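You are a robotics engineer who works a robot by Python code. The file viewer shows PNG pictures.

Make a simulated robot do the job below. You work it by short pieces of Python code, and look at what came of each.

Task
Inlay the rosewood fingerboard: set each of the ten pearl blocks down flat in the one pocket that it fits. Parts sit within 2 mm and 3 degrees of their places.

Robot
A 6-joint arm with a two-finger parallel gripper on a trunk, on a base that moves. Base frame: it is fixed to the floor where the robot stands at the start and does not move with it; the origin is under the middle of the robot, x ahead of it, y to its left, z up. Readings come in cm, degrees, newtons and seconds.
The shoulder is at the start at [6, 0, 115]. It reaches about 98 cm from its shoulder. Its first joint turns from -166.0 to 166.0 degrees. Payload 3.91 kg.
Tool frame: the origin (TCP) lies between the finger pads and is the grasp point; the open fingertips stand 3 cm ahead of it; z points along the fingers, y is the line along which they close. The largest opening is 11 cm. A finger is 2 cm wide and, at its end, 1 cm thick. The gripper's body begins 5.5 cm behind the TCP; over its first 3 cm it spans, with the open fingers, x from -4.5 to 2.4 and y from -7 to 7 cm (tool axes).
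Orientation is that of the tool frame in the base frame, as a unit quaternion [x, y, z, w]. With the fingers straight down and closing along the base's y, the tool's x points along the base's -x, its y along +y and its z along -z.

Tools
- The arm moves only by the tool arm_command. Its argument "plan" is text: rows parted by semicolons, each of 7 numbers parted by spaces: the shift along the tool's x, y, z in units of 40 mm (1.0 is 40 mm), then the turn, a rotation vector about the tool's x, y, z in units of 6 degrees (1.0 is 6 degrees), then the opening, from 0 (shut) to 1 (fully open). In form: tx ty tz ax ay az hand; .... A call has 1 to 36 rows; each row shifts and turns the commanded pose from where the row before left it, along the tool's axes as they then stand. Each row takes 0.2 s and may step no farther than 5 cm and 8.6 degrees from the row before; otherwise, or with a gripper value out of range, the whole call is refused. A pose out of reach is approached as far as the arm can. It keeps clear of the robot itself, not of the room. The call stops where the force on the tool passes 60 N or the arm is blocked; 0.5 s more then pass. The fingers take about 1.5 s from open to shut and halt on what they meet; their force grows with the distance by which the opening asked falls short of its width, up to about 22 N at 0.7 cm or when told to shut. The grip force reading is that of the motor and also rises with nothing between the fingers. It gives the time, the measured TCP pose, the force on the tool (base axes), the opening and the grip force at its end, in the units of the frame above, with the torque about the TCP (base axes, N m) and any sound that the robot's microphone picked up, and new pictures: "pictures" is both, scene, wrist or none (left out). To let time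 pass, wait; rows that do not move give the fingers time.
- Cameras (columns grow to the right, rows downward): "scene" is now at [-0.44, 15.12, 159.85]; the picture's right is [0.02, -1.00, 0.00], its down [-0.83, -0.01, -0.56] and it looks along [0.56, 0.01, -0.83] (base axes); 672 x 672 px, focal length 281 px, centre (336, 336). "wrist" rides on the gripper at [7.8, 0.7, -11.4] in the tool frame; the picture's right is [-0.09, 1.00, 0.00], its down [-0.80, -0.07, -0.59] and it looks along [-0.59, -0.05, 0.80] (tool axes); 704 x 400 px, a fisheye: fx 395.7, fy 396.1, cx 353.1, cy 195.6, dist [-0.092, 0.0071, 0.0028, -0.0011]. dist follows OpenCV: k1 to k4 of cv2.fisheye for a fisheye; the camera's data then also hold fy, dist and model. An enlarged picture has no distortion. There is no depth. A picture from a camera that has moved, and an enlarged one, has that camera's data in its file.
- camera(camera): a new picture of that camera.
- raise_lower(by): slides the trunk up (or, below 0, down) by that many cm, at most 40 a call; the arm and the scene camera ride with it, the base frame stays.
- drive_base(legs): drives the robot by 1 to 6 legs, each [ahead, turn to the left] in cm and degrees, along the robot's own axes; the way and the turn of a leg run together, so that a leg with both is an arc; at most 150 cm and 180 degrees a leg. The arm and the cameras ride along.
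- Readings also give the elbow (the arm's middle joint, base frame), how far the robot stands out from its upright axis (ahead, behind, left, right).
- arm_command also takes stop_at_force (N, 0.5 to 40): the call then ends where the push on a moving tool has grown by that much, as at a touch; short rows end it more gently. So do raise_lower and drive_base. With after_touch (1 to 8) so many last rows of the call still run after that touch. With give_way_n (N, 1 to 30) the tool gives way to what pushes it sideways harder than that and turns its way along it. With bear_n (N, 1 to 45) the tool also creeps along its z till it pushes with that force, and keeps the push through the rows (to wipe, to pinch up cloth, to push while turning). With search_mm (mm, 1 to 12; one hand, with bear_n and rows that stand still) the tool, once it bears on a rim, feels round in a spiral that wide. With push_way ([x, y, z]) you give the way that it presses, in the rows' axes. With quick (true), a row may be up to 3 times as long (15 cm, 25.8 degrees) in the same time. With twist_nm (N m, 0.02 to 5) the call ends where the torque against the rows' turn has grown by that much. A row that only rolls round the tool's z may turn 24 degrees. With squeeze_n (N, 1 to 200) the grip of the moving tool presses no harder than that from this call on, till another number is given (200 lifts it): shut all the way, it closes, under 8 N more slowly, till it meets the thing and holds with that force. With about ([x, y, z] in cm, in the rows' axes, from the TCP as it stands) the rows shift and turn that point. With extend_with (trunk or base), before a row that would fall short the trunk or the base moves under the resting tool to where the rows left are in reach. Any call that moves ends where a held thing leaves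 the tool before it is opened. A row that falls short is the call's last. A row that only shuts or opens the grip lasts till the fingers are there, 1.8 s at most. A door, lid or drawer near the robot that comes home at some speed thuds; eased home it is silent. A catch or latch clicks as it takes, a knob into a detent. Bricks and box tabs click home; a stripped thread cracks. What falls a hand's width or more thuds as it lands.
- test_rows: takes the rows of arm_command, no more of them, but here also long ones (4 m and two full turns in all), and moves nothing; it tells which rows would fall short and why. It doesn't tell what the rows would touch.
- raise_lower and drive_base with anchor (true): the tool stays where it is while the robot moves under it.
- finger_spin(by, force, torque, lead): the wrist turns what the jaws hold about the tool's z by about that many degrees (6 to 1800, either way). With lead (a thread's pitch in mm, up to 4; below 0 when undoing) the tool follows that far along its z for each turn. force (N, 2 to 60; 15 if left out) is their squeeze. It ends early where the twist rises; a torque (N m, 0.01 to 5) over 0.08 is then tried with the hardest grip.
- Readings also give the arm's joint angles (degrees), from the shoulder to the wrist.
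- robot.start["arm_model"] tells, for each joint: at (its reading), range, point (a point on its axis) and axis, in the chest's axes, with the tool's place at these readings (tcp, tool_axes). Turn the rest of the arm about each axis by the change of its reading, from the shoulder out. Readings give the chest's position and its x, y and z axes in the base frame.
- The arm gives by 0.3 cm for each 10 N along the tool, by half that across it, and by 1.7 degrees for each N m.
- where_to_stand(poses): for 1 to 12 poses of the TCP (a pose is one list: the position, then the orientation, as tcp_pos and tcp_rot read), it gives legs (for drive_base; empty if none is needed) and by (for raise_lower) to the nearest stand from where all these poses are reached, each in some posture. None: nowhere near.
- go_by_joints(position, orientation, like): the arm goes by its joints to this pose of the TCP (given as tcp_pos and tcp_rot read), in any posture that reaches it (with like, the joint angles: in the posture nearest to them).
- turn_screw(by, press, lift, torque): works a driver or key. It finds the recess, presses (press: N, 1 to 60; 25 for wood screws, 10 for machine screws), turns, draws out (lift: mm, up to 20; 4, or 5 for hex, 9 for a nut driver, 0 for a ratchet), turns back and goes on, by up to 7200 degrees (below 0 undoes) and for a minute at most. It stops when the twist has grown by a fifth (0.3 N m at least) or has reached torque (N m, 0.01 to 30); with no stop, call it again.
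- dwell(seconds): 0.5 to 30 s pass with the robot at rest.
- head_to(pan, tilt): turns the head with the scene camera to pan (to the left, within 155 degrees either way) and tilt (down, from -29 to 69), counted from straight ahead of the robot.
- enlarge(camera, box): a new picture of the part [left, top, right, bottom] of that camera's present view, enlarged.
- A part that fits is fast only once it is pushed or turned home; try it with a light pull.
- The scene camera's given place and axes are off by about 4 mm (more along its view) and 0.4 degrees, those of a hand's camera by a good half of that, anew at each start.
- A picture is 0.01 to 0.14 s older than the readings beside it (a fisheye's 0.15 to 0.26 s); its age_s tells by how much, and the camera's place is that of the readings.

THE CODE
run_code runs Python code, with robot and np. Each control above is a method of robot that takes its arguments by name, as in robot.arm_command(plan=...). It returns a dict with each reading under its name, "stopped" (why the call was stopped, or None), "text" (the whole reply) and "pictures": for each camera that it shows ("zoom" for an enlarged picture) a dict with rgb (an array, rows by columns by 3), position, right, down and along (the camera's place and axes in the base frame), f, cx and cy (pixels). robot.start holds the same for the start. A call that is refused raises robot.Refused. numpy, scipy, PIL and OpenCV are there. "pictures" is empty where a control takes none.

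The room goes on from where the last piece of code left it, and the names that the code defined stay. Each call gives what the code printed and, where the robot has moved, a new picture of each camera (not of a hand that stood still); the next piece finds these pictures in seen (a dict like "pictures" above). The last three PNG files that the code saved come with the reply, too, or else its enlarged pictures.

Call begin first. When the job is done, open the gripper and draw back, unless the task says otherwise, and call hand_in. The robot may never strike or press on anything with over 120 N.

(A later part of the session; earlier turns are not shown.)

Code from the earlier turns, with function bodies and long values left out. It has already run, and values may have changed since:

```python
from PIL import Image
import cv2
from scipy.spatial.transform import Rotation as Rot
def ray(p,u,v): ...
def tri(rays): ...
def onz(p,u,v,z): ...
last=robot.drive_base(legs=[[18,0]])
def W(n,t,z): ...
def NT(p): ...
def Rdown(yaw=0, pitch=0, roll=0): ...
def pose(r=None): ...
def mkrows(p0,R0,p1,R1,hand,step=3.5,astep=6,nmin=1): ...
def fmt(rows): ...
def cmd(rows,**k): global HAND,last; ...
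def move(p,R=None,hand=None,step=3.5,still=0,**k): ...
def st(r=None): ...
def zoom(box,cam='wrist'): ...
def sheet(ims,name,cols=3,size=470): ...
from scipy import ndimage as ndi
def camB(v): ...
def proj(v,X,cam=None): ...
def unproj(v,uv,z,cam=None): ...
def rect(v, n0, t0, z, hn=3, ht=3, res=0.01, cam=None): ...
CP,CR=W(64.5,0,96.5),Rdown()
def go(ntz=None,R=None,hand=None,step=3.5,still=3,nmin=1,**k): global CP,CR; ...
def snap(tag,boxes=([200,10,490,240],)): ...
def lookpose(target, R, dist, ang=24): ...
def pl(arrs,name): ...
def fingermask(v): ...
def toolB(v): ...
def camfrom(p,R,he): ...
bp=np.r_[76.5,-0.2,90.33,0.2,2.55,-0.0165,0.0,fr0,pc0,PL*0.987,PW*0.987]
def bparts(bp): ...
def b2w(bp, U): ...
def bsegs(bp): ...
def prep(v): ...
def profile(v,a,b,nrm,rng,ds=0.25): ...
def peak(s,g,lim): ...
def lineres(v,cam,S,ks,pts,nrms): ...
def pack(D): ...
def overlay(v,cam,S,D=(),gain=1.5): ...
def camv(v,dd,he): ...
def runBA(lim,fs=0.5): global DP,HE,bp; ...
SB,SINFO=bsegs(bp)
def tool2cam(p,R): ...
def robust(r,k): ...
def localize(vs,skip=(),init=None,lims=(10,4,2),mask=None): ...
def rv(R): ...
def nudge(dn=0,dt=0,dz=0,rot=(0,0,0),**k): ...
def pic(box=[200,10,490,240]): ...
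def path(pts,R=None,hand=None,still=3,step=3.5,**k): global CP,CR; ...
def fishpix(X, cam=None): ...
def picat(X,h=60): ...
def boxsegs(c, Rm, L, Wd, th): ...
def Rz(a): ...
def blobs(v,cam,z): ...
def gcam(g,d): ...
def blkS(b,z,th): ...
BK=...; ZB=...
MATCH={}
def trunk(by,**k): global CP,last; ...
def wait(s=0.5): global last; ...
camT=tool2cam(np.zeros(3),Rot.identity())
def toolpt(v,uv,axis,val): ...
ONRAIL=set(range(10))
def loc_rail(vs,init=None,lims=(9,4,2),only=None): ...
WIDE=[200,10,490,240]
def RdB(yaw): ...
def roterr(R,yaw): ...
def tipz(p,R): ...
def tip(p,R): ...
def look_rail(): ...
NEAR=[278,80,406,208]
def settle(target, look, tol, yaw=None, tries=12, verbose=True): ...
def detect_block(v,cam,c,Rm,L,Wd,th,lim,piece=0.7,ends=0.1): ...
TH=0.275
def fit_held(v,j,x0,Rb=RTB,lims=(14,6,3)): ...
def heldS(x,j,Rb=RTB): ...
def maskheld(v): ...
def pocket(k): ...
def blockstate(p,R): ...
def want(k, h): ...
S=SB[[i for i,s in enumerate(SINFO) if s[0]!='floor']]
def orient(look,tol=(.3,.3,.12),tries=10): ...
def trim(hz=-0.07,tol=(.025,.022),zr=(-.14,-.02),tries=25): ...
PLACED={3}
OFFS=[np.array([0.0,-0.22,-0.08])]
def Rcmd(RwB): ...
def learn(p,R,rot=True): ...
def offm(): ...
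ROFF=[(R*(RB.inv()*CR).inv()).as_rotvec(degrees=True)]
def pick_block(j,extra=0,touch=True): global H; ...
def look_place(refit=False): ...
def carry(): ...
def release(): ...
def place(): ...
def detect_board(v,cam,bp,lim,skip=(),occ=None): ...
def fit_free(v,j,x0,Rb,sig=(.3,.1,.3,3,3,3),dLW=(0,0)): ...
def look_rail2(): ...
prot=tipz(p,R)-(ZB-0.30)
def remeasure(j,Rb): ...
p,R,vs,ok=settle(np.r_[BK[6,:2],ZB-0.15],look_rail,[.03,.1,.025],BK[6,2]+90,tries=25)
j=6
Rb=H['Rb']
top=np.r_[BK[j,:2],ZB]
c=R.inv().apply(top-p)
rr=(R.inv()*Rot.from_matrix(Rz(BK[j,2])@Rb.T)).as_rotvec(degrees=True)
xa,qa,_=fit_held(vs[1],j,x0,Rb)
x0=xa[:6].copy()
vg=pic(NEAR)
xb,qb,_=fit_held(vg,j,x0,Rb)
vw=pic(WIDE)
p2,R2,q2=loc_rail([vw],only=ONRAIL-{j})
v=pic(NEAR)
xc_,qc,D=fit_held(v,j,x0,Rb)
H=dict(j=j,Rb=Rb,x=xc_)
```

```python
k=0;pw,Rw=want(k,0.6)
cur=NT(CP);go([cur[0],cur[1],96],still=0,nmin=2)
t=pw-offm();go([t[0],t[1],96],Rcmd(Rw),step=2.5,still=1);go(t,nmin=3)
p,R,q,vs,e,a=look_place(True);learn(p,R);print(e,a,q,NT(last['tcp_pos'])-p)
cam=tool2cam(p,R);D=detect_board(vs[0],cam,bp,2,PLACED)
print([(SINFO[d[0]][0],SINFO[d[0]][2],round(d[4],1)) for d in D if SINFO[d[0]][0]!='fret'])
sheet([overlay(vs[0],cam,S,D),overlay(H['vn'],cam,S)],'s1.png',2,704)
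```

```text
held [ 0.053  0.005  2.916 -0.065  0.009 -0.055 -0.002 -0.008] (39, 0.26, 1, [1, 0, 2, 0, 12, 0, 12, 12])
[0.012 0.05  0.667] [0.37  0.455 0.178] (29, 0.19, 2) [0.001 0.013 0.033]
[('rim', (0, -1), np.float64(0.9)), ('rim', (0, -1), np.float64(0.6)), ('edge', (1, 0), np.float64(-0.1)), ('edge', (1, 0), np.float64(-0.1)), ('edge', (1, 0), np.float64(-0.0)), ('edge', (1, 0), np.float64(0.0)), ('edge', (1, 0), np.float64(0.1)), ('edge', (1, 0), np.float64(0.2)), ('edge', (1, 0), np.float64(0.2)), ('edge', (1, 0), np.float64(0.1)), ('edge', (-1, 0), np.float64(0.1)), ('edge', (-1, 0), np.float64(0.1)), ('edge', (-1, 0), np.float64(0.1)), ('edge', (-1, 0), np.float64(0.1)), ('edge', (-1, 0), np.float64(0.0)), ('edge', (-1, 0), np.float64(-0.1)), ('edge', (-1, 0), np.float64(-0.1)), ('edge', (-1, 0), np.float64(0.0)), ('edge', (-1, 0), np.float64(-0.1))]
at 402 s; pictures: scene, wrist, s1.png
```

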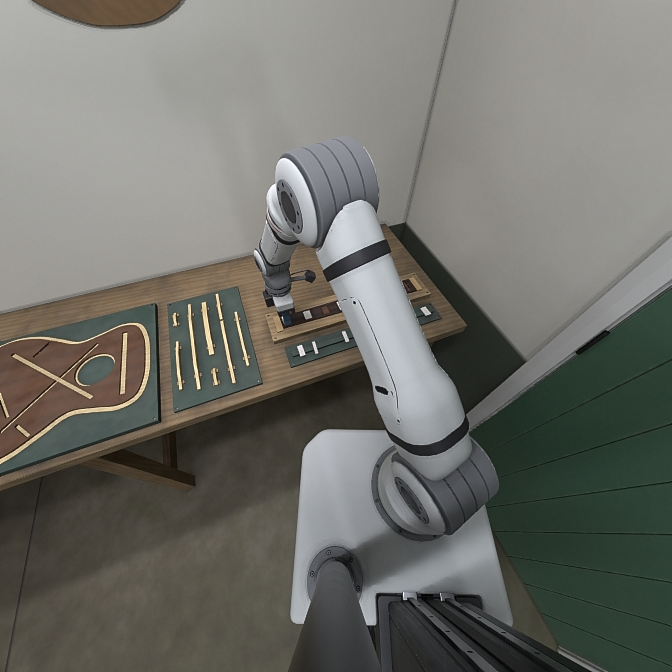

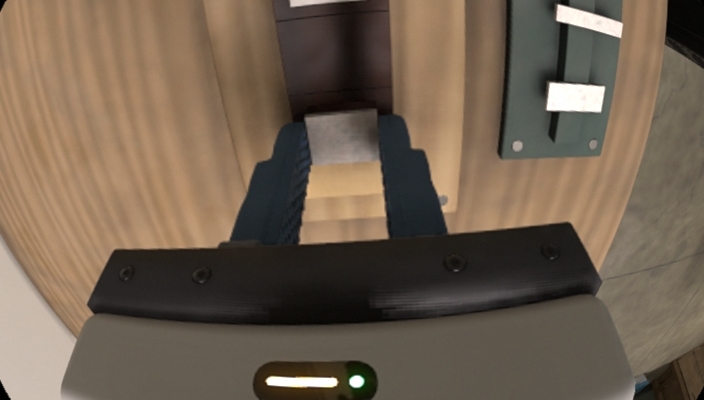

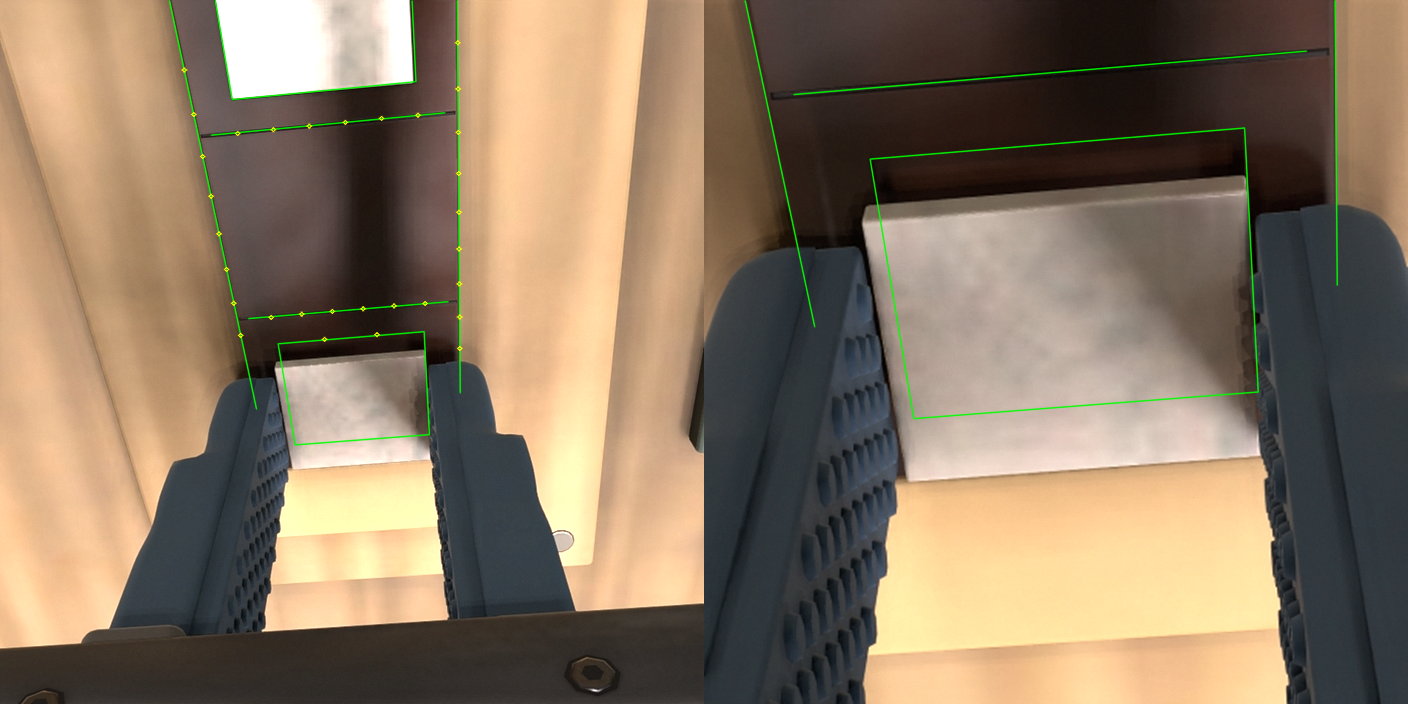

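```python
place()
```

```text
held [ 0.052  0.005  2.916 -0.065  0.009 -0.046 -0.002 -0.006] (39, 0.26, 1, [1, 0, 2, 0, 12, 0, 12, 12])
 hover [0.076 0.045 0.504] [0.378 0.419 0.181] (29, 0.15, 2)
 hover [0.012 0.081 0.451] [0.37  0.466 0.186] (29, 0.2, 2)
 hover [ 0.028 -0.006  0.403] [0.212 0.004 0.205] (29, 0.21, 2)
 hover [-0.036  0.032  0.341] [-0.238  0.173 -0.044] (29, 0.18, 2)
 low   [-0.052 -0.061  0.145] [-0.231  0.182 -0.033] (30, 0.19, 2)
 low   [0.001 0.033 0.212] [-0.279  0.188 -0.052] (29, 0.19, 2)
   0 [-0.004 -0.06  -0.087] [-0.275  0.168 -0.045] (29, 0.17, 2) [0.0, 0.1, 0.44]
   1 [ 0.047  0.034 -0.016] [-0.254  0.183 -0.045] (29, 0.15, 2) [0.1, 0.11, 0.32]
   2 [ 0.047  0.029 -0.133] [-0.295  0.185 -0.036] (30, 0.17, 2) [-0.47, -0.43, -0.09]
   3 [-0.03   0.064 -0.06 ] [-0.261  0.187 -0.046] (29, 0.17, 2) [-0.22, 0.38, -0.03]
   4 [-0.048 -0.029 -0.085] [-0.257  0.216 -0.051] (29, 0.21, 2) [0.12, -0.22, -0.2]
   5 [-0.005  0.054 -0.109] [-0.272  0.19  -0.028] (29, 0.18, 2) [0.23, -0.56, 0.59]
   6 [-0.013 -0.035 -0.137] [-0.272  0.189 -0.041] (29, 0.19, 2) [0.08, 0.24, 0.31]
   held [-0.015 -0.001  2.916 -0.063  0.002  0.132 -0.     0.017] (39, 0.36, 5, [0, 0, 3, 0, 12, 0, 12, 12])
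 final [-0.014 -0.034 -0.138] [-0.28   0.176 -0.041] [0.12, 0.38, -0.11]
Traceback (most recent call last):
  File "code46", line 1, in <module>
    place()
    ~~~~~^^
  File "code38", line 90, in place
    assert np.abs(H['new'][:2]-H['x'][:2]).max()<0.04
           ^^^^^^^^^^^^^^^^^^^^^^^^^^^^^^^^^^^^^^^^^^
AssertionError
at 425 s; pictures: scene, wrist, 736_zoom.png, 738_zoom.png, 739_zoom.png
```

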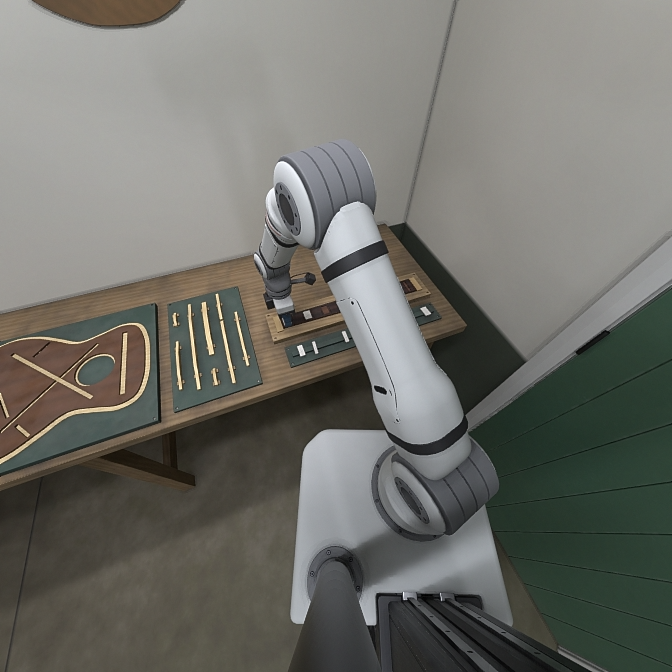

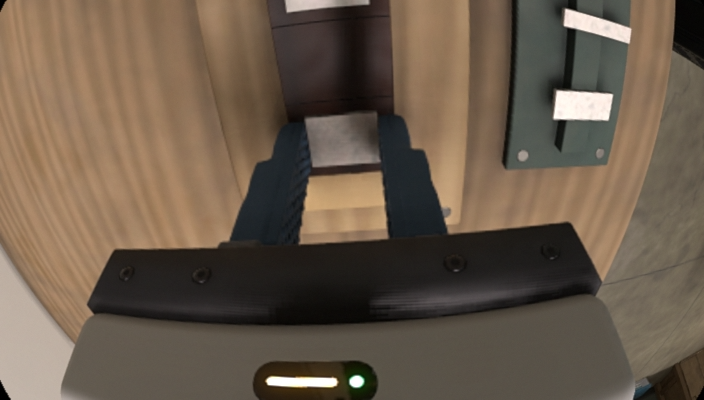

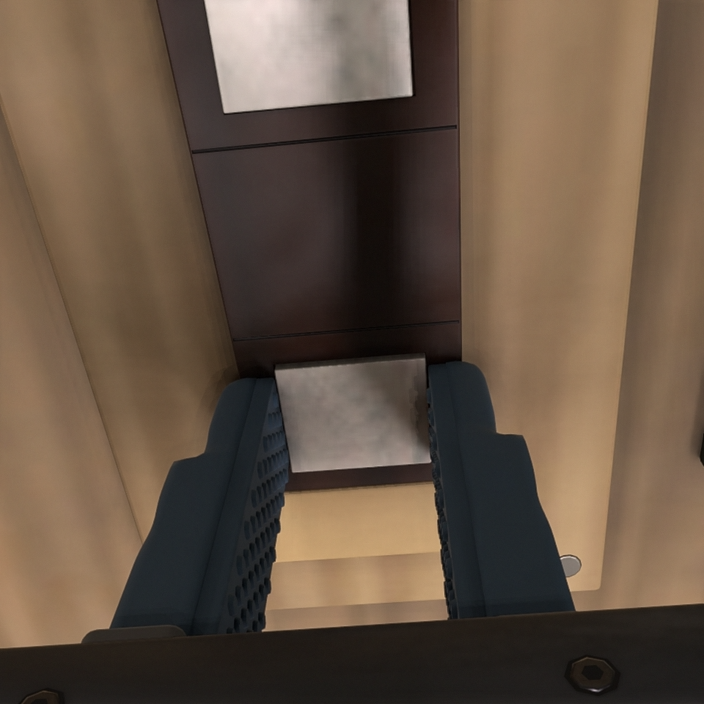

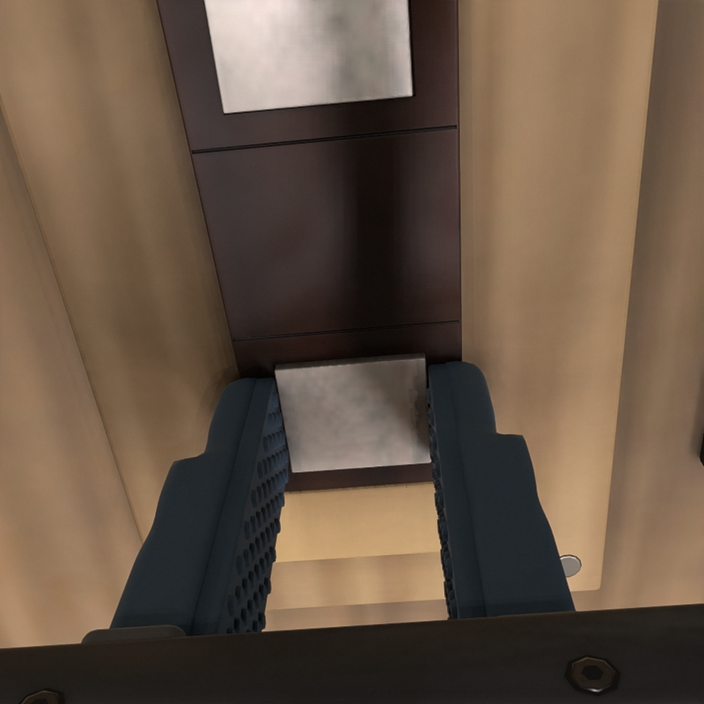

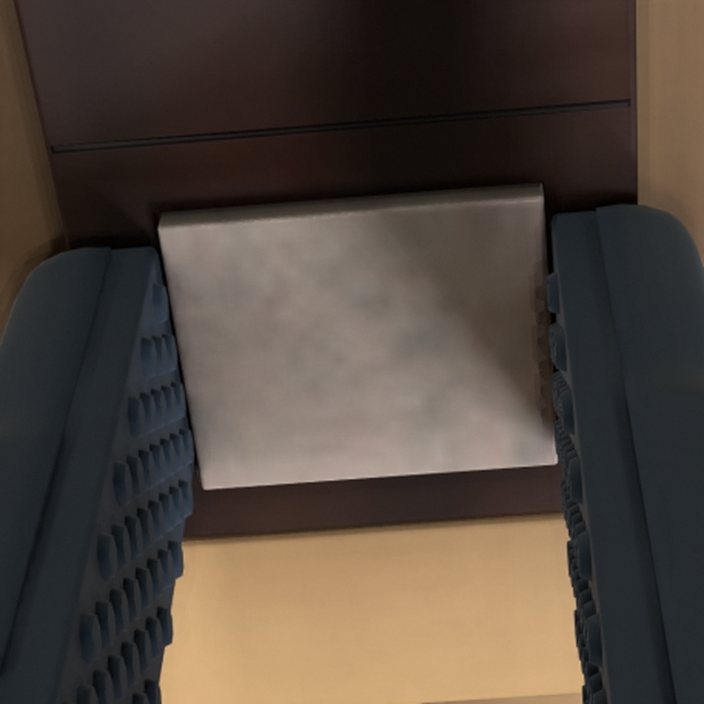

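```python
import glob,os
fs=sorted(glob.glob('*_zoom.png'),key=lambda f:int(f.split('_')[0]))[-16:]
for f in fs:
    im=np.array(Image.open(f).convert('RGB')).astype(float)
    pr=im[455:480,330:380].mean(2)
    # far edge of the block, slanted average
    yy=np.arange(455,480,0.25);xs=np.arange(310,400)
    P=ndi.map_coordinates(im.mean(2),[yy[:,None]-0.065*(xs-355)[None],np.broadcast_to(xs,(len(yy),len(xs)))],order=3).mean(1)
    g=np.abs(np.gradient(P));print(f,yy[np.argmax(g)],round(g.max(),1))
p,R,q,vs,e,a=look_place(True)
vn=H['vn'];im=np.clip(255*(vn['rgb']/255.)**0.5,0,255).astype(np.uint8)
o=overlay(dict(vn,rgb=im),tool2cam(p,R),S,gain=1)
Image.fromarray(np.concatenate([cv2.resize(x[150:280,120:600],None,fx=3,fy=3,interpolation=cv2.INTER_CUBIC) for x in (im,o)])).save('s1.png')
print(fit_free(vn,6,H['new'],H['Rb'])[:2])
```

```text
held [-0.015 -0.001  2.916 -0.063  0.002  0.137 -0.     0.017] (39, 0.37, 5, [0, 0, 3, 0, 12, 0, 12, 12])
(array([ 0.01 ,  0.001,  2.872, -0.21 , -0.412,  0.037]), (59, 0.06, 1, [15, 0, 6, 0, 19, 0, 0, 19]))
at 425 s; pictures: scene, wrist, s1.png
```

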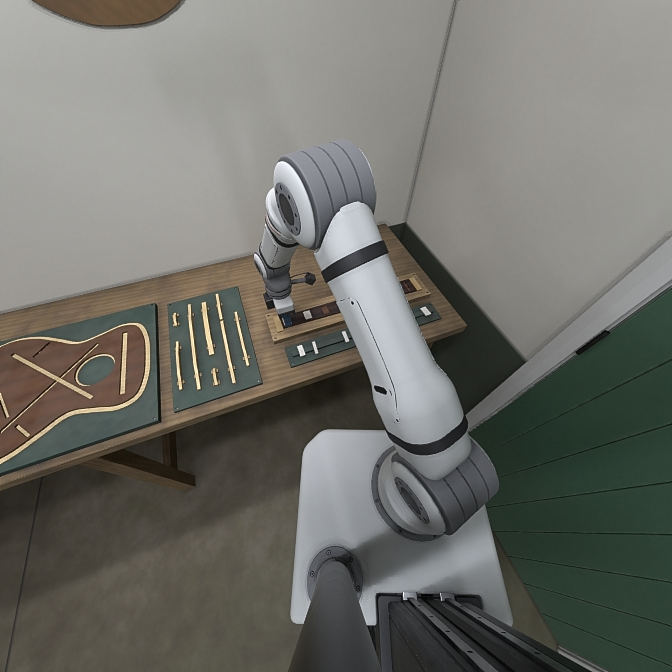

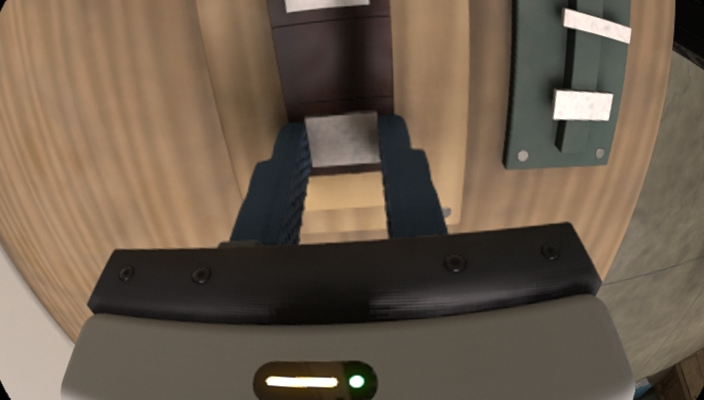

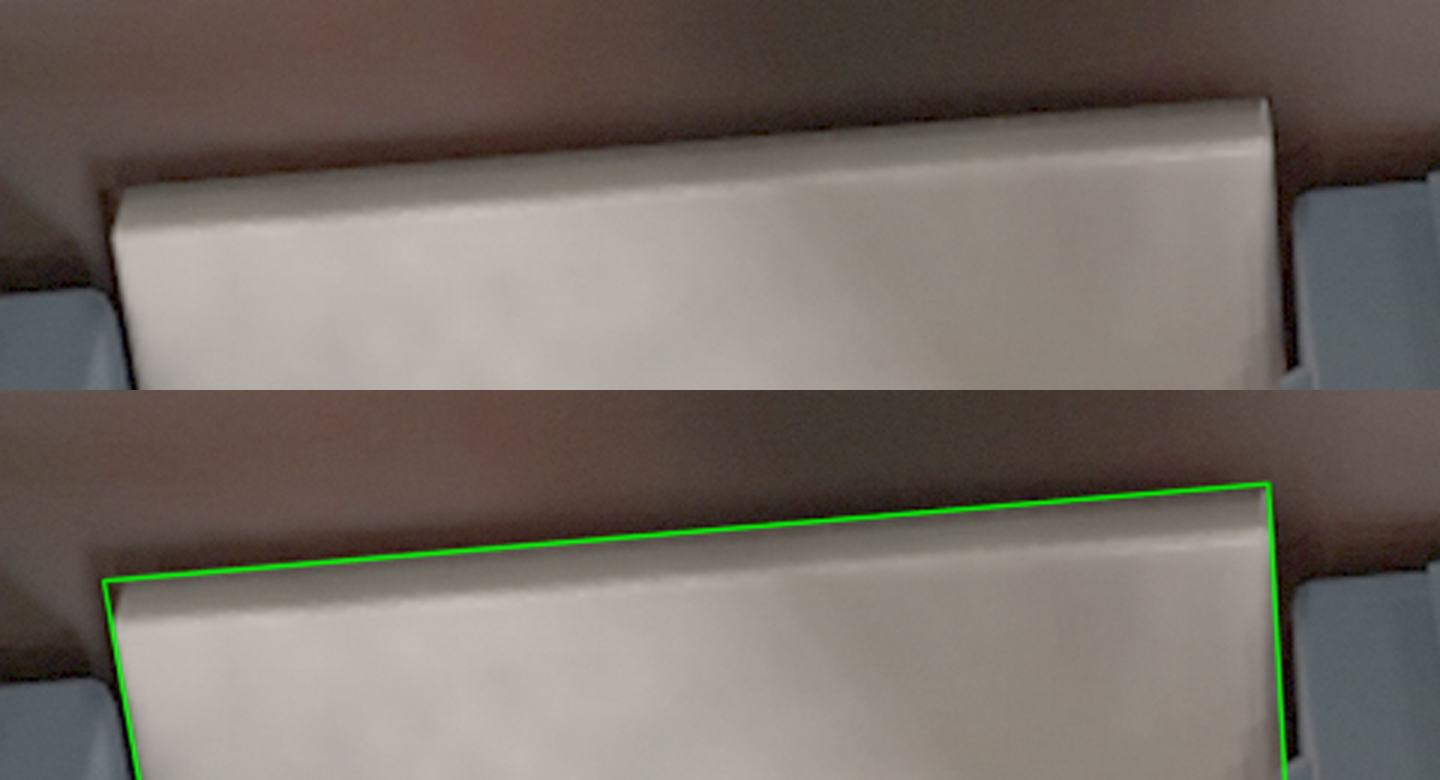

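```python
release()
```

```text
ntz [76.433  2.83  93.56 ] rot(tool) [  0.774   0.019 -90.061] F [-0.4, 0.0, -0.3] w 3.35 ff 0.1 t 427.1
at 431 s; pictures: scene, wrist, s2.png
```

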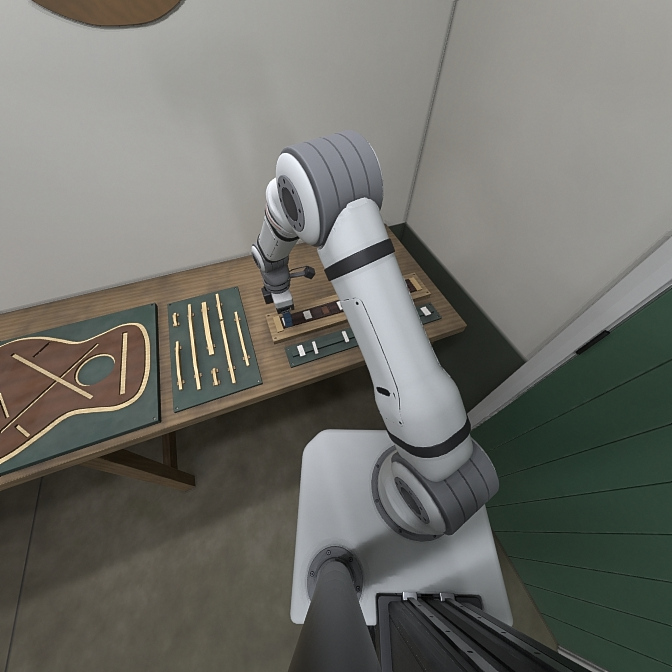

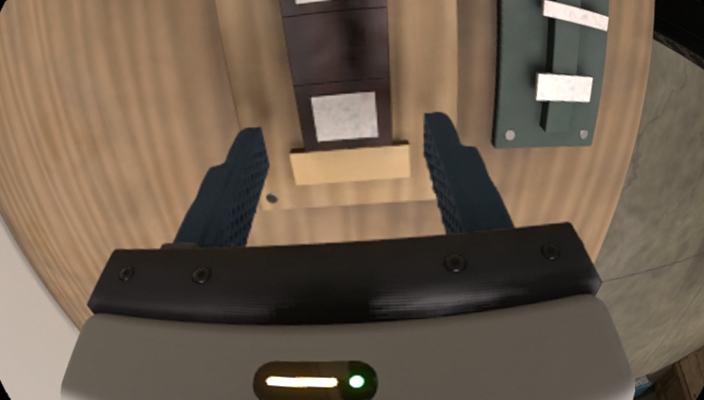

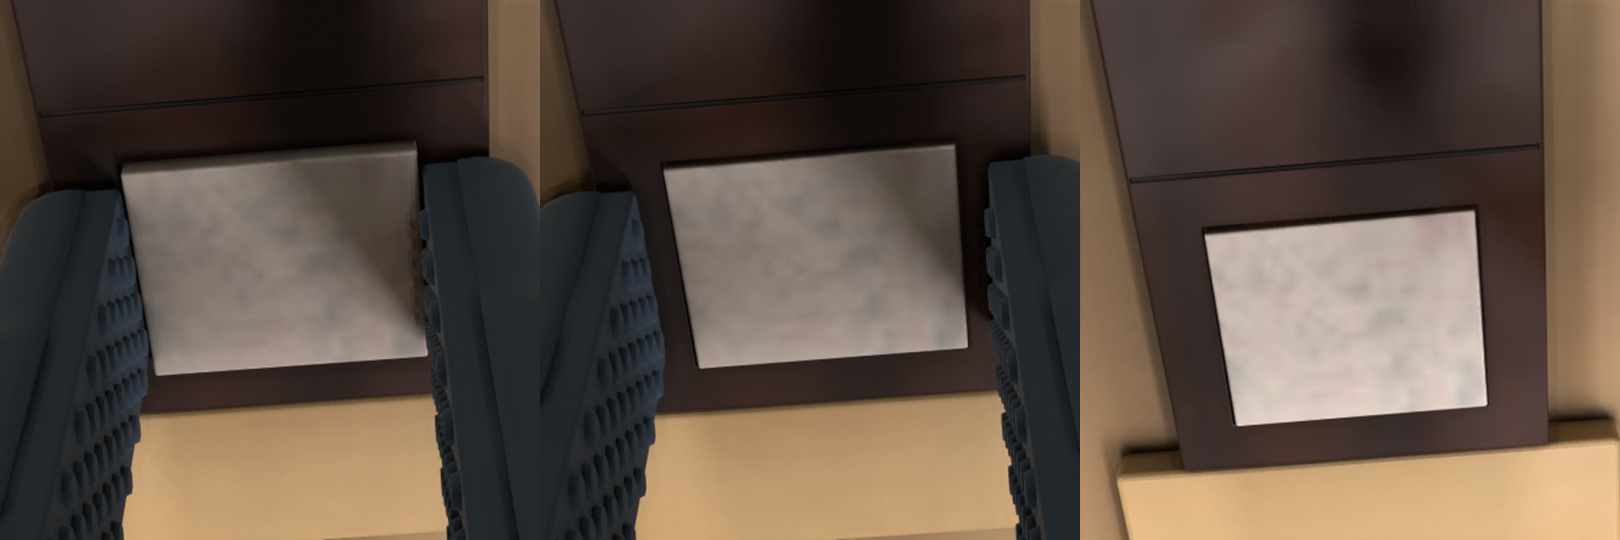

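```python
cur=NT(CP);go([cur[0],cur[1],98],still=0)
go([68,-15,98],Rdown(-7),still=0)
pick_block(5)
```

```text
hover [-0.054 -0.016  0.51 ] [0.374 0.523 0.144] (61, 0.3, 0)
 hover [ 0.001 -0.027  0.441] [0.354 0.484 0.142] (61, 0.28, 0)
 hover [ 0.036 -0.035  0.496] [ 0.37   0.478 -0.141] (61, 0.29, 1)
 hover [0.026 0.024 0.503] [0.328 0.462 0.103] (60, 0.27, 0)
 hover [0.071 0.017 0.531] [ 0.342  0.446 -0.125] (60, 0.28, 1)
 hover [0.021 0.03  0.56 ] [-0.107  0.02   0.112] (60, 0.29, 0)
 touch [ 0.008 -0.018 -0.297] [0.19, 0.12, -0.11]
 touch [-0.052  0.003 -0.348] [-0.05, -0.04, -0.29]
 touch [-0.054 -0.008 -0.354] [-0.62, 0.34, 3.29]
  e [-0.041 -0.01  -0.047] [-0.214  0.135  0.081] (56, 0.27, 2) [0.21, -0.13, -0.06]
  e [-0.027 -0.014  0.03 ] [-0.21   0.137  0.081] (56, 0.27, 2) [0.03, 0.2, -0.29]
  e [-0.027 -0.014  0.031] [-0.211  0.13   0.083] (56, 0.28, 2) [0.14, -0.03, -0.18]
  e [0.02  0.078 0.009] [-0.238  0.104  0.077] (56, 0.27, 2) [-0.01, 0.18, 0.53]
  e [-0.001 -0.019 -0.017] [-0.217  0.111  0.085] (56, 0.28, 2) [-0.07, 0.3, 0.06]
 open  [-0.03   0.016  2.851  0.23   0.077 -0.078  0.01   0.004] (43, 0.3, 0, [3, 0, 3, 3, 0, 17, 17, 0])
ntz [ 64.481 -21.172  92.92 ] rot(tool) [-0.268  0.182  7.919] F [-0.4, 0.0, 0.0] w 0.64 ff 11.2 t 465.1
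 shut  [-0.006  0.002  2.851  0.23   0.073  0.14   0.012  0.002] (18, 0.17, 0, [1, 0, 3, 3, 0, 4, 7, 0])
 lift  [-0.007  0.002  2.851  0.23   0.073  0.146  0.012  0.002] (18, 0.2, 0, [1, 0, 3, 3, 0, 4, 7, 0])
at 467 s; pictures: scene, wrist, s1.png
```

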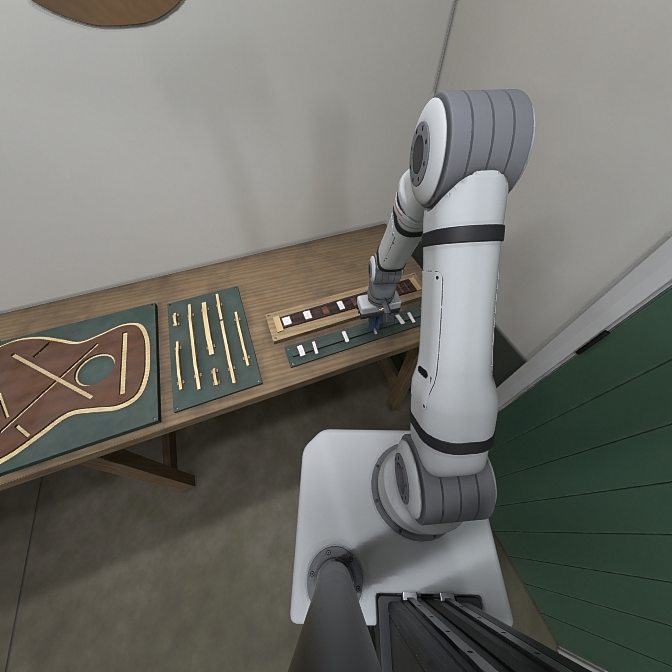

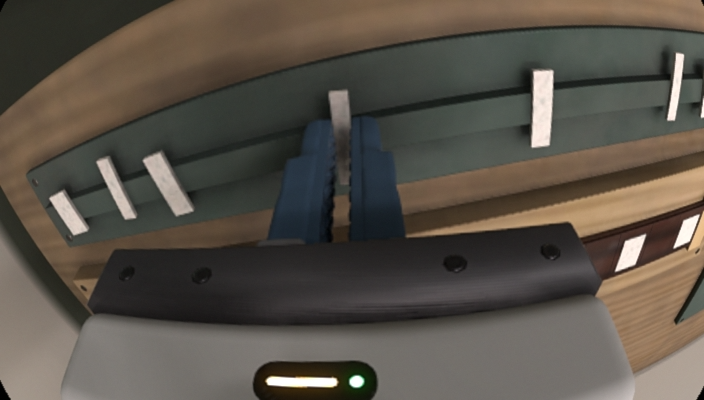

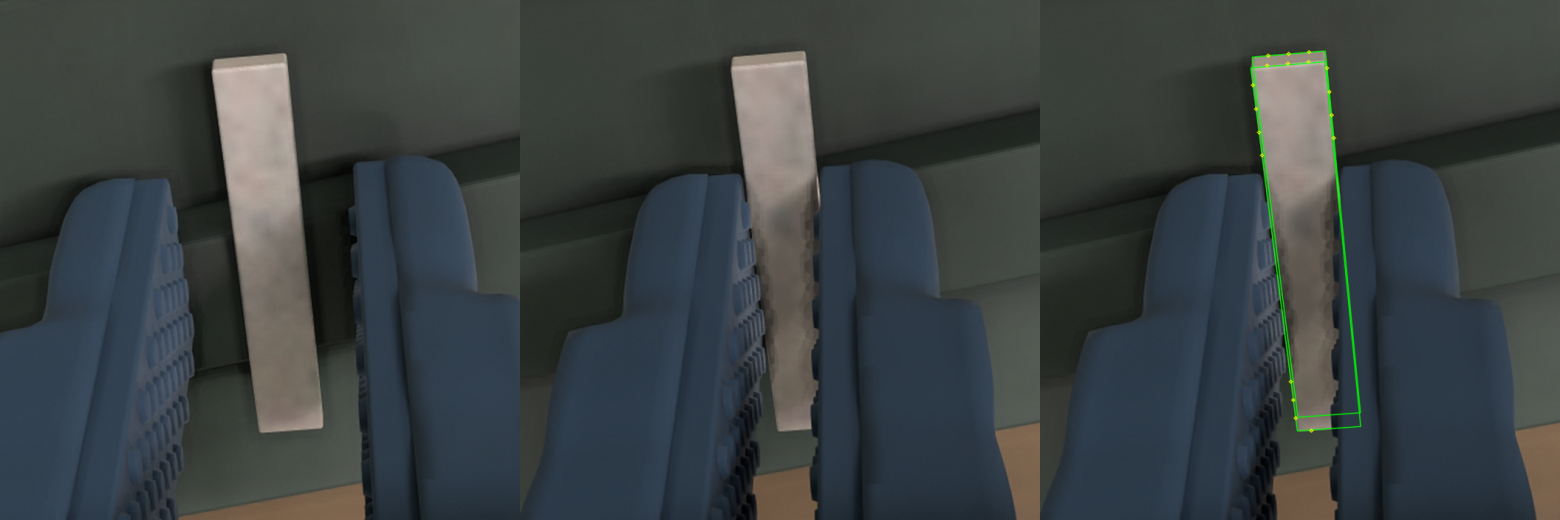

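```python
place()
```

```text
held [-0.007  0.002  2.851  0.23   0.07   0.131  0.012  0.004] (18, 0.17, 0, [1, 0, 3, 3, 0, 4, 7, 0])
 hover [-0.037  0.028  0.521] [ 0.012  0.343 -0.345] (52, 0.11, 2)
 hover [-0.024 -0.088  0.448] [0.045 0.407 0.217] (53, 0.12, 2)
 hover [-0.014 -0.008  0.454] [ 0.287  0.342 -0.022] (52, 0.13, 2)
 hover [-0.127  0.164  0.62 ] [ 0.378 -0.104  0.249] (25, 0.07, 0)
 hover [-0.004 -0.02   0.358] [ 0.129 -0.108  0.027] (52, 0.11, 2)
 low   [-0.083  0.009  0.142] [ 0.129 -0.139  0.016] (50, 0.11, 2)
 low   [-0.081  0.01   0.144] [ 0.128 -0.148  0.018] (50, 0.12, 2)
 low   [0.071 0.06  0.115] [ 0.117 -0.119  0.027] (50, 0.13, 2)
 low   [ 0.053 -0.045  0.182] [ 0.142 -0.107  0.023] (53, 0.11, 2)
   0 [ 0.082 -0.043 -0.014] [ 0.136 -0.146  0.001] (53, 0.12, 2) [-0.8, 0.04, 2.64]
   1 [ 0.004 -0.003 -0.088] [ 0.113 -0.125  0.026] (50, 0.13, 2) [-0.26, 0.44, 1.69]
   held [-0.028 -0.002  2.851  0.23   0.069  0.165  0.016  0.004] (18, 0.16, 1, [1, 0, 3, 3, 0, 4, 7, 0])
 final [ 0.004 -0.003 -0.088] [ 0.112 -0.119  0.026] [-0.07, 0.77, 1.66]
ntz [ 76.592 -38.961  93.37 ] rot(tool) [-0.316 -0.177 -0.313] F [-0.8, -0.1, 0.7] w 1.12 ff 0.0 t 491.5
at 496 s; pictures: scene, wrist, s2.png
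```

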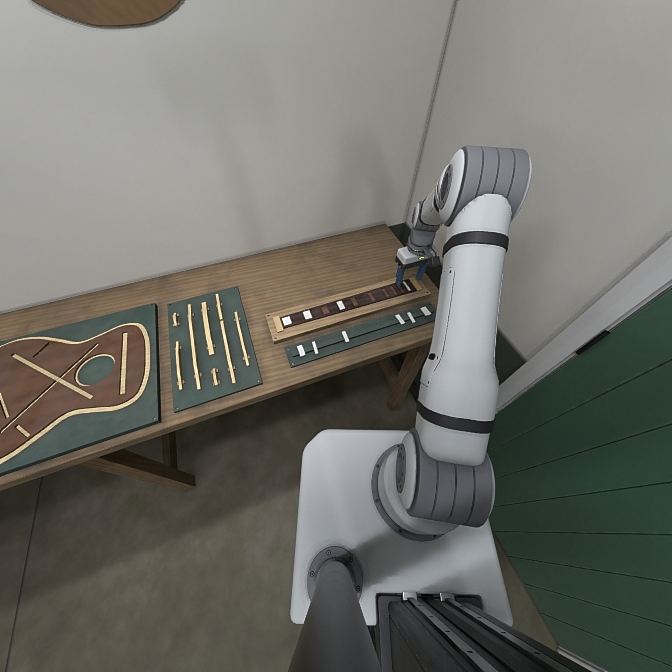

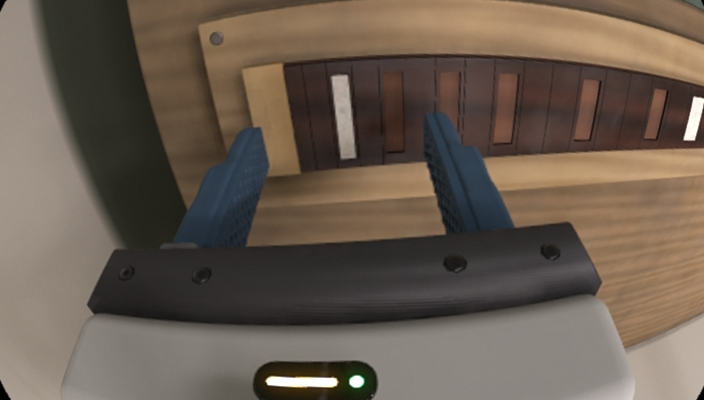

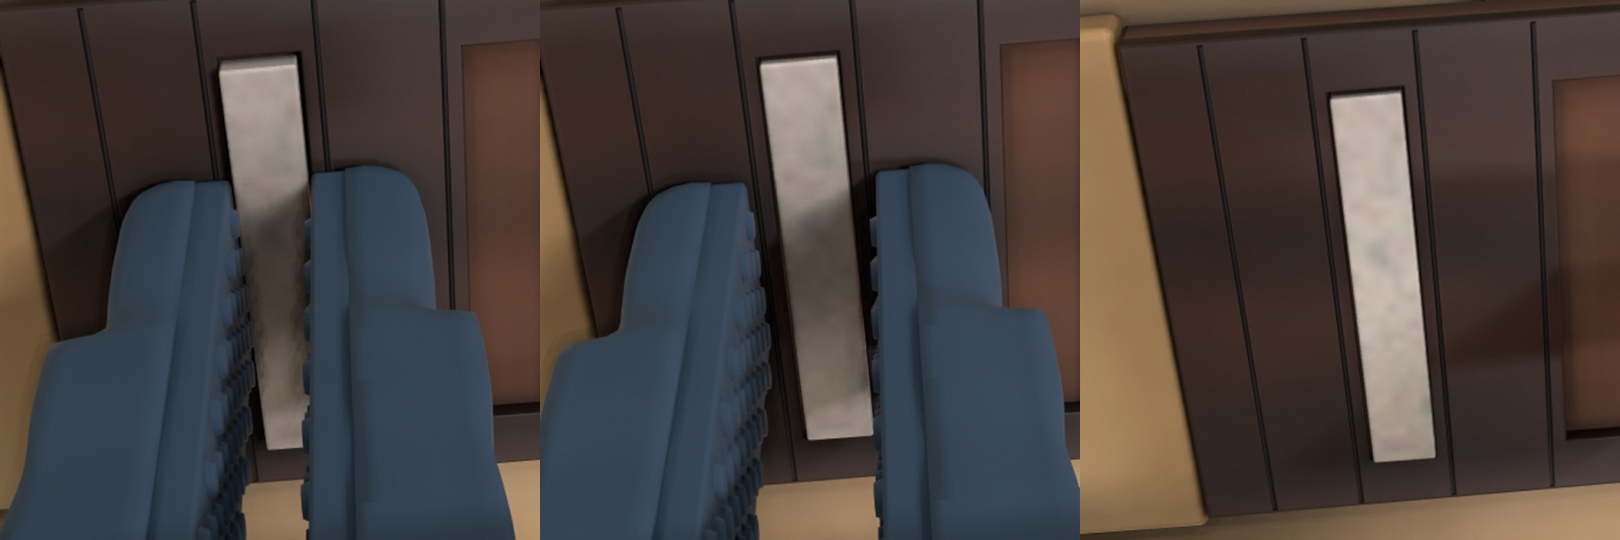

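```python
def loc_best(vs,skip):
    p0,R0=toolB(vs[0]);pc=NT(CP)+offm()
    cands=[localize(vs,skip=skip,init=((p0+pc)/2,R0)),localize(vs,skip=skip,init=(pc,R0))]
    if abs(cands[0][2][0]-cands[1][2][0])>3: cands.append(localize(vs,skip=skip))
    return max(cands,key=lambda c:c[2][0]-c[2][2])
def look_place(refit=False):
    wait();vs=[pic(WIDE)]
    if refit:
        vn=pic(NEAR);x,q,D=fit_held(vn,H['j'],H['x'],H['Rb']);H['new']=x;H['vn']=vn;print('   held',x,q)
    for v in vs: maskheld(v)
    p,R,q=loc_best(vs,PLACED|{MATCH[H['j']]});e,a=blockstate(p,R)
    assert q[0]>=10 and q[1]<0.5,q
    return p,R,q,vs,e,a
OFFS=OFFS[:-2]+OFFS[-1:];print(np.array(OFFS[-6:]),np.array(ROFF[-6:]))
pick_block(1)
```

```text
[[ 0.037 -0.194 -0.07 ]
 [ 0.028 -0.196 -0.029]
 [ 0.    -0.182  0.002]
 [ 0.014 -0.281  0.001]
 [ 0.024 -0.237  0.03 ]
 [-0.029 -0.222  0.022]] [[-0.073 -0.112 -0.089]
 [-0.18   0.148 -0.338]
 [-0.16   0.25   0.181]
 [ 0.074  0.243 -0.016]
 [ 0.212 -0.133  0.222]
 [ 0.041 -0.112  0.046]]
 hover [ 0.237 -0.043  0.341] [-0.304  0.643  0.012] (82, 0.48, 11)
 hover [ 0.166 -0.005  0.303] [-0.305  0.593 -0.024] (82, 0.5, 12)
 hover [-0.014  0.084  0.527] [-0.198 -0.052 -0.043] (82, 0.21, 0)
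 touch [ 0.03 -0.05 -0.34] [-0.08, -0.07, 0.25]
 touch [ 0.046 -0.05  -0.363] [-0.25, -0.24, -0.06]
 touch [ 0.06  -0.051 -0.424] [-0.09, 0.13, 1.76]
  e [ 0.069 -0.053 -0.021] [-0.253  0.625 -0.05 ] (82, 0.43, 14) [0.21, 0.1, -0.14]
 open  [-0.     0.04   2.846  0.301  0.597  0.105  0.024  0.015] (43, 0.29, 0, [3, 0, 3, 3, 17, 0, 17, 0])
ntz [64.578 -2.376 92.8  ] rot(tool) [-0.022  0.113  4.452] F [1.2, -0.3, 0.0] w 0.75 ff 6.3 t 515.4
 shut  [-0.068  0.008  2.846  0.301  0.593  0.155  0.014  0.012] (16, 0.35, 0, [1, 0, 3, 3, 3, 0, 6, 0])
 lift  [-0.069  0.008  2.846  0.301  0.593  0.154  0.014  0.013] (16, 0.37, 0, [1, 0, 3, 3, 3, 0, 6, 0])
at 517 s; pictures: scene, wrist, s1.png
```

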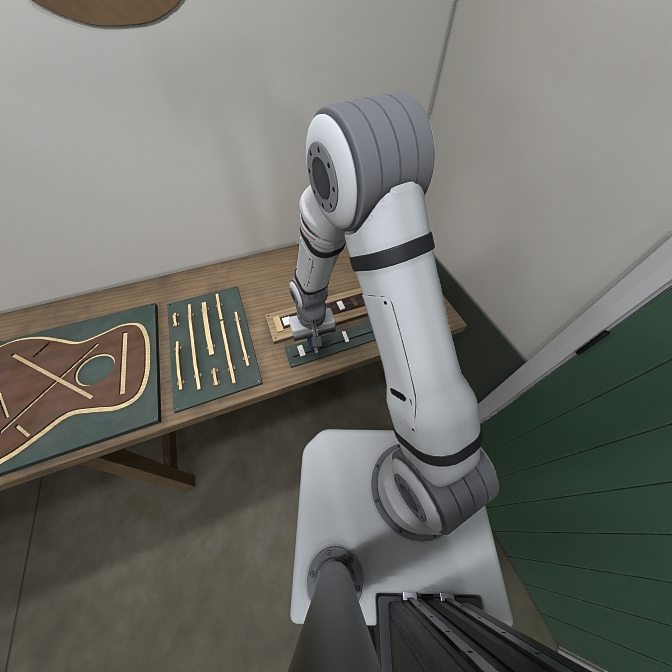

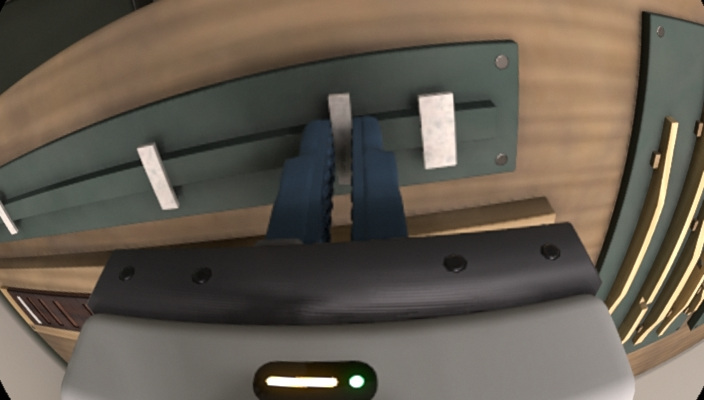

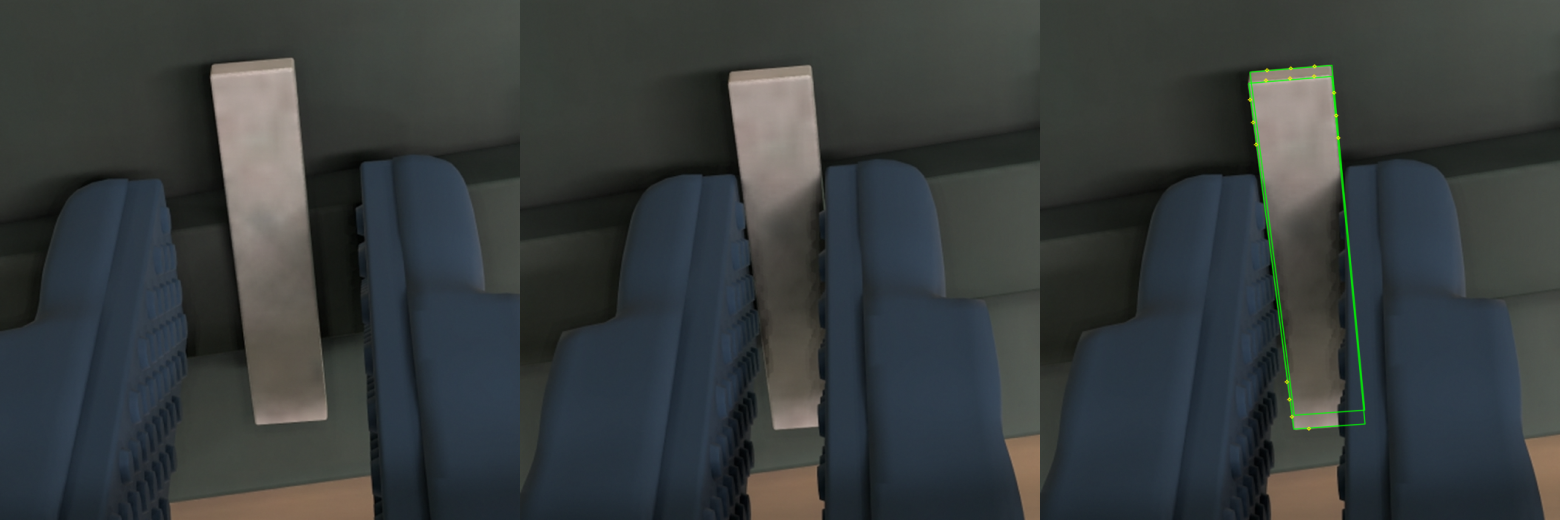

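```python
v=pic(NEAR)
for pit in (0.6,0.0,-0.3):
    x0=H['x'][:6].copy();x0[3]=0.2;x0[4]=pit
    print(pit,fit_held(v,1,x0,H['Rb'])[:2])
print(fit_free(v,1,H['x'],H['Rb'],sig=(.3,.1,.01,.3,2,2))[:2])
vw=pic(WIDE);maskheld(vw);p,R,q=loc_rail([vw]);print(tip(p,R)-np.r_[BK[1,:2],ZB],roterr(R,BK[1,2]),q);st()
Image.fromarray(overlay(vw,tool2cam(p,R),blkS(BK[0],ZB,TH),gain=1)).save('s1.png')
```

```text
0.6 (array([-0.069,  0.008,  2.846,  0.2  ,  0.596,  0.156,  0.014,  0.013]), (16, 0.38, 0, [1, 0, 3, 3, 3, 0, 6, 0]))
0.0 (array([-0.065,  0.009,  2.846,  0.2  , -0.001,  0.097, -0.003,  0.014]), (16, 0.28, 0, [1, 0, 3, 3, 3, 0, 6, 0]))
-0.3 (array([-0.064,  0.009,  2.846,  0.2  , -0.3  ,  0.068, -0.012,  0.014]), (16, 0.35, 0, [1, 0, 3, 3, 3, 0, 6, 0]))
(array([-0.061,  0.008,  2.831,  0.563,  0.346,  0.378]), (41, 0.5, 8, [4, 0, 0, 5, 10, 0, 22, 0]))
[-0.086  0.029  0.382] [-0.068 -0.207 -0.015] (30, 0.07, 0)
ntz [64.34  -2.378 93.35 ] rot(tool) [-0.022  0.113  4.452] F [-0.2, -0.1, -0.9] w 0.75 ff 6.1 t 517.2
at 517 s; pictures: s1.png
```

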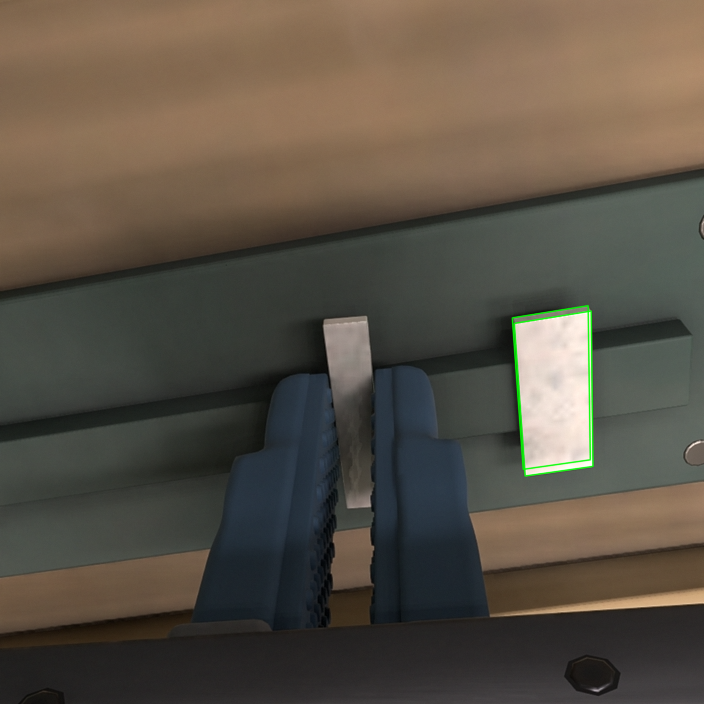

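```python
x0=H['x'][:6].copy();x0[3]=0.15;x0[4]=0.0
H['x']=fit_held(v,1,x0,H['Rb'])[0]
ROFF=ROFF[:-3]+ROFF[-1:];OFFS=OFFS[:-3]+OFFS[-1:]
place()
```

```text
held [-0.066  0.002  2.846  0.15  -0.003  0.099 -0.001  0.003] (18, 0.11, 0, [1, 0, 3, 3, 0, 4, 7, 0])
 hover [-0.041 -0.086  0.394] [-0.056  0.034 -0.162] (70, 0.11, 1)
 hover [-0.085 -0.072  0.397] [-0.046  0.055 -0.163] (70, 0.11, 1)
 hover [-0.003  0.006  0.437] [-0.034  0.1   -0.162] (66, 0.12, 1)
 hover [ 0.035 -0.012  0.473] [-0.032  0.104 -0.161] (70, 0.13, 1)
 hover [ 0.07  -0.026  0.41 ] [-0.025  0.132 -0.172] (70, 0.12, 1)
 hover [0.009 0.114 0.41 ] [-0.104 -0.032  0.103] (68, 0.12, 1)
 low   [ 0.008 -0.018  0.114] [-0.079 -0.015  0.102] (69, 0.12, 1)
 low   [ 0.009 -0.019  0.114] [-0.077 -0.006  0.105] (69, 0.14, 1)
   0 [ 0.031 -0.02  -0.018] [-0.095 -0.02   0.107] (68, 0.11, 1) [-0.82, 0.27, 0.72]
   1 [ 0.028 -0.014 -0.037] [-0.106 -0.05   0.088] (66, 0.12, 1) [-0.75, 0.57, 2.6]
   2 [ 0.025 -0.015 -0.094] [-0.168 -0.065  0.086] (66, 0.11, 1) [-1.04, -0.12, 4.46]
   held [-0.064  0.003  2.846  0.15  -0.004  0.34   0.007  0.012] (17, 0.2, 3, [1, 0, 3, 3, 3, 0, 7, 0])
 final [ 0.026 -0.015 -0.094] [-0.16  -0.059  0.09 ] [-1.14, 0.31, 3.92]
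ntz [ 76.451 -36.72   93.5  ] rot(tool) [ 0.     0.    -0.448] F [-0.1, -0.1, 4.1] w 1.23 ff 0.0 t 543.6
at 548 s; pictures: scene, wrist, s2.png
```

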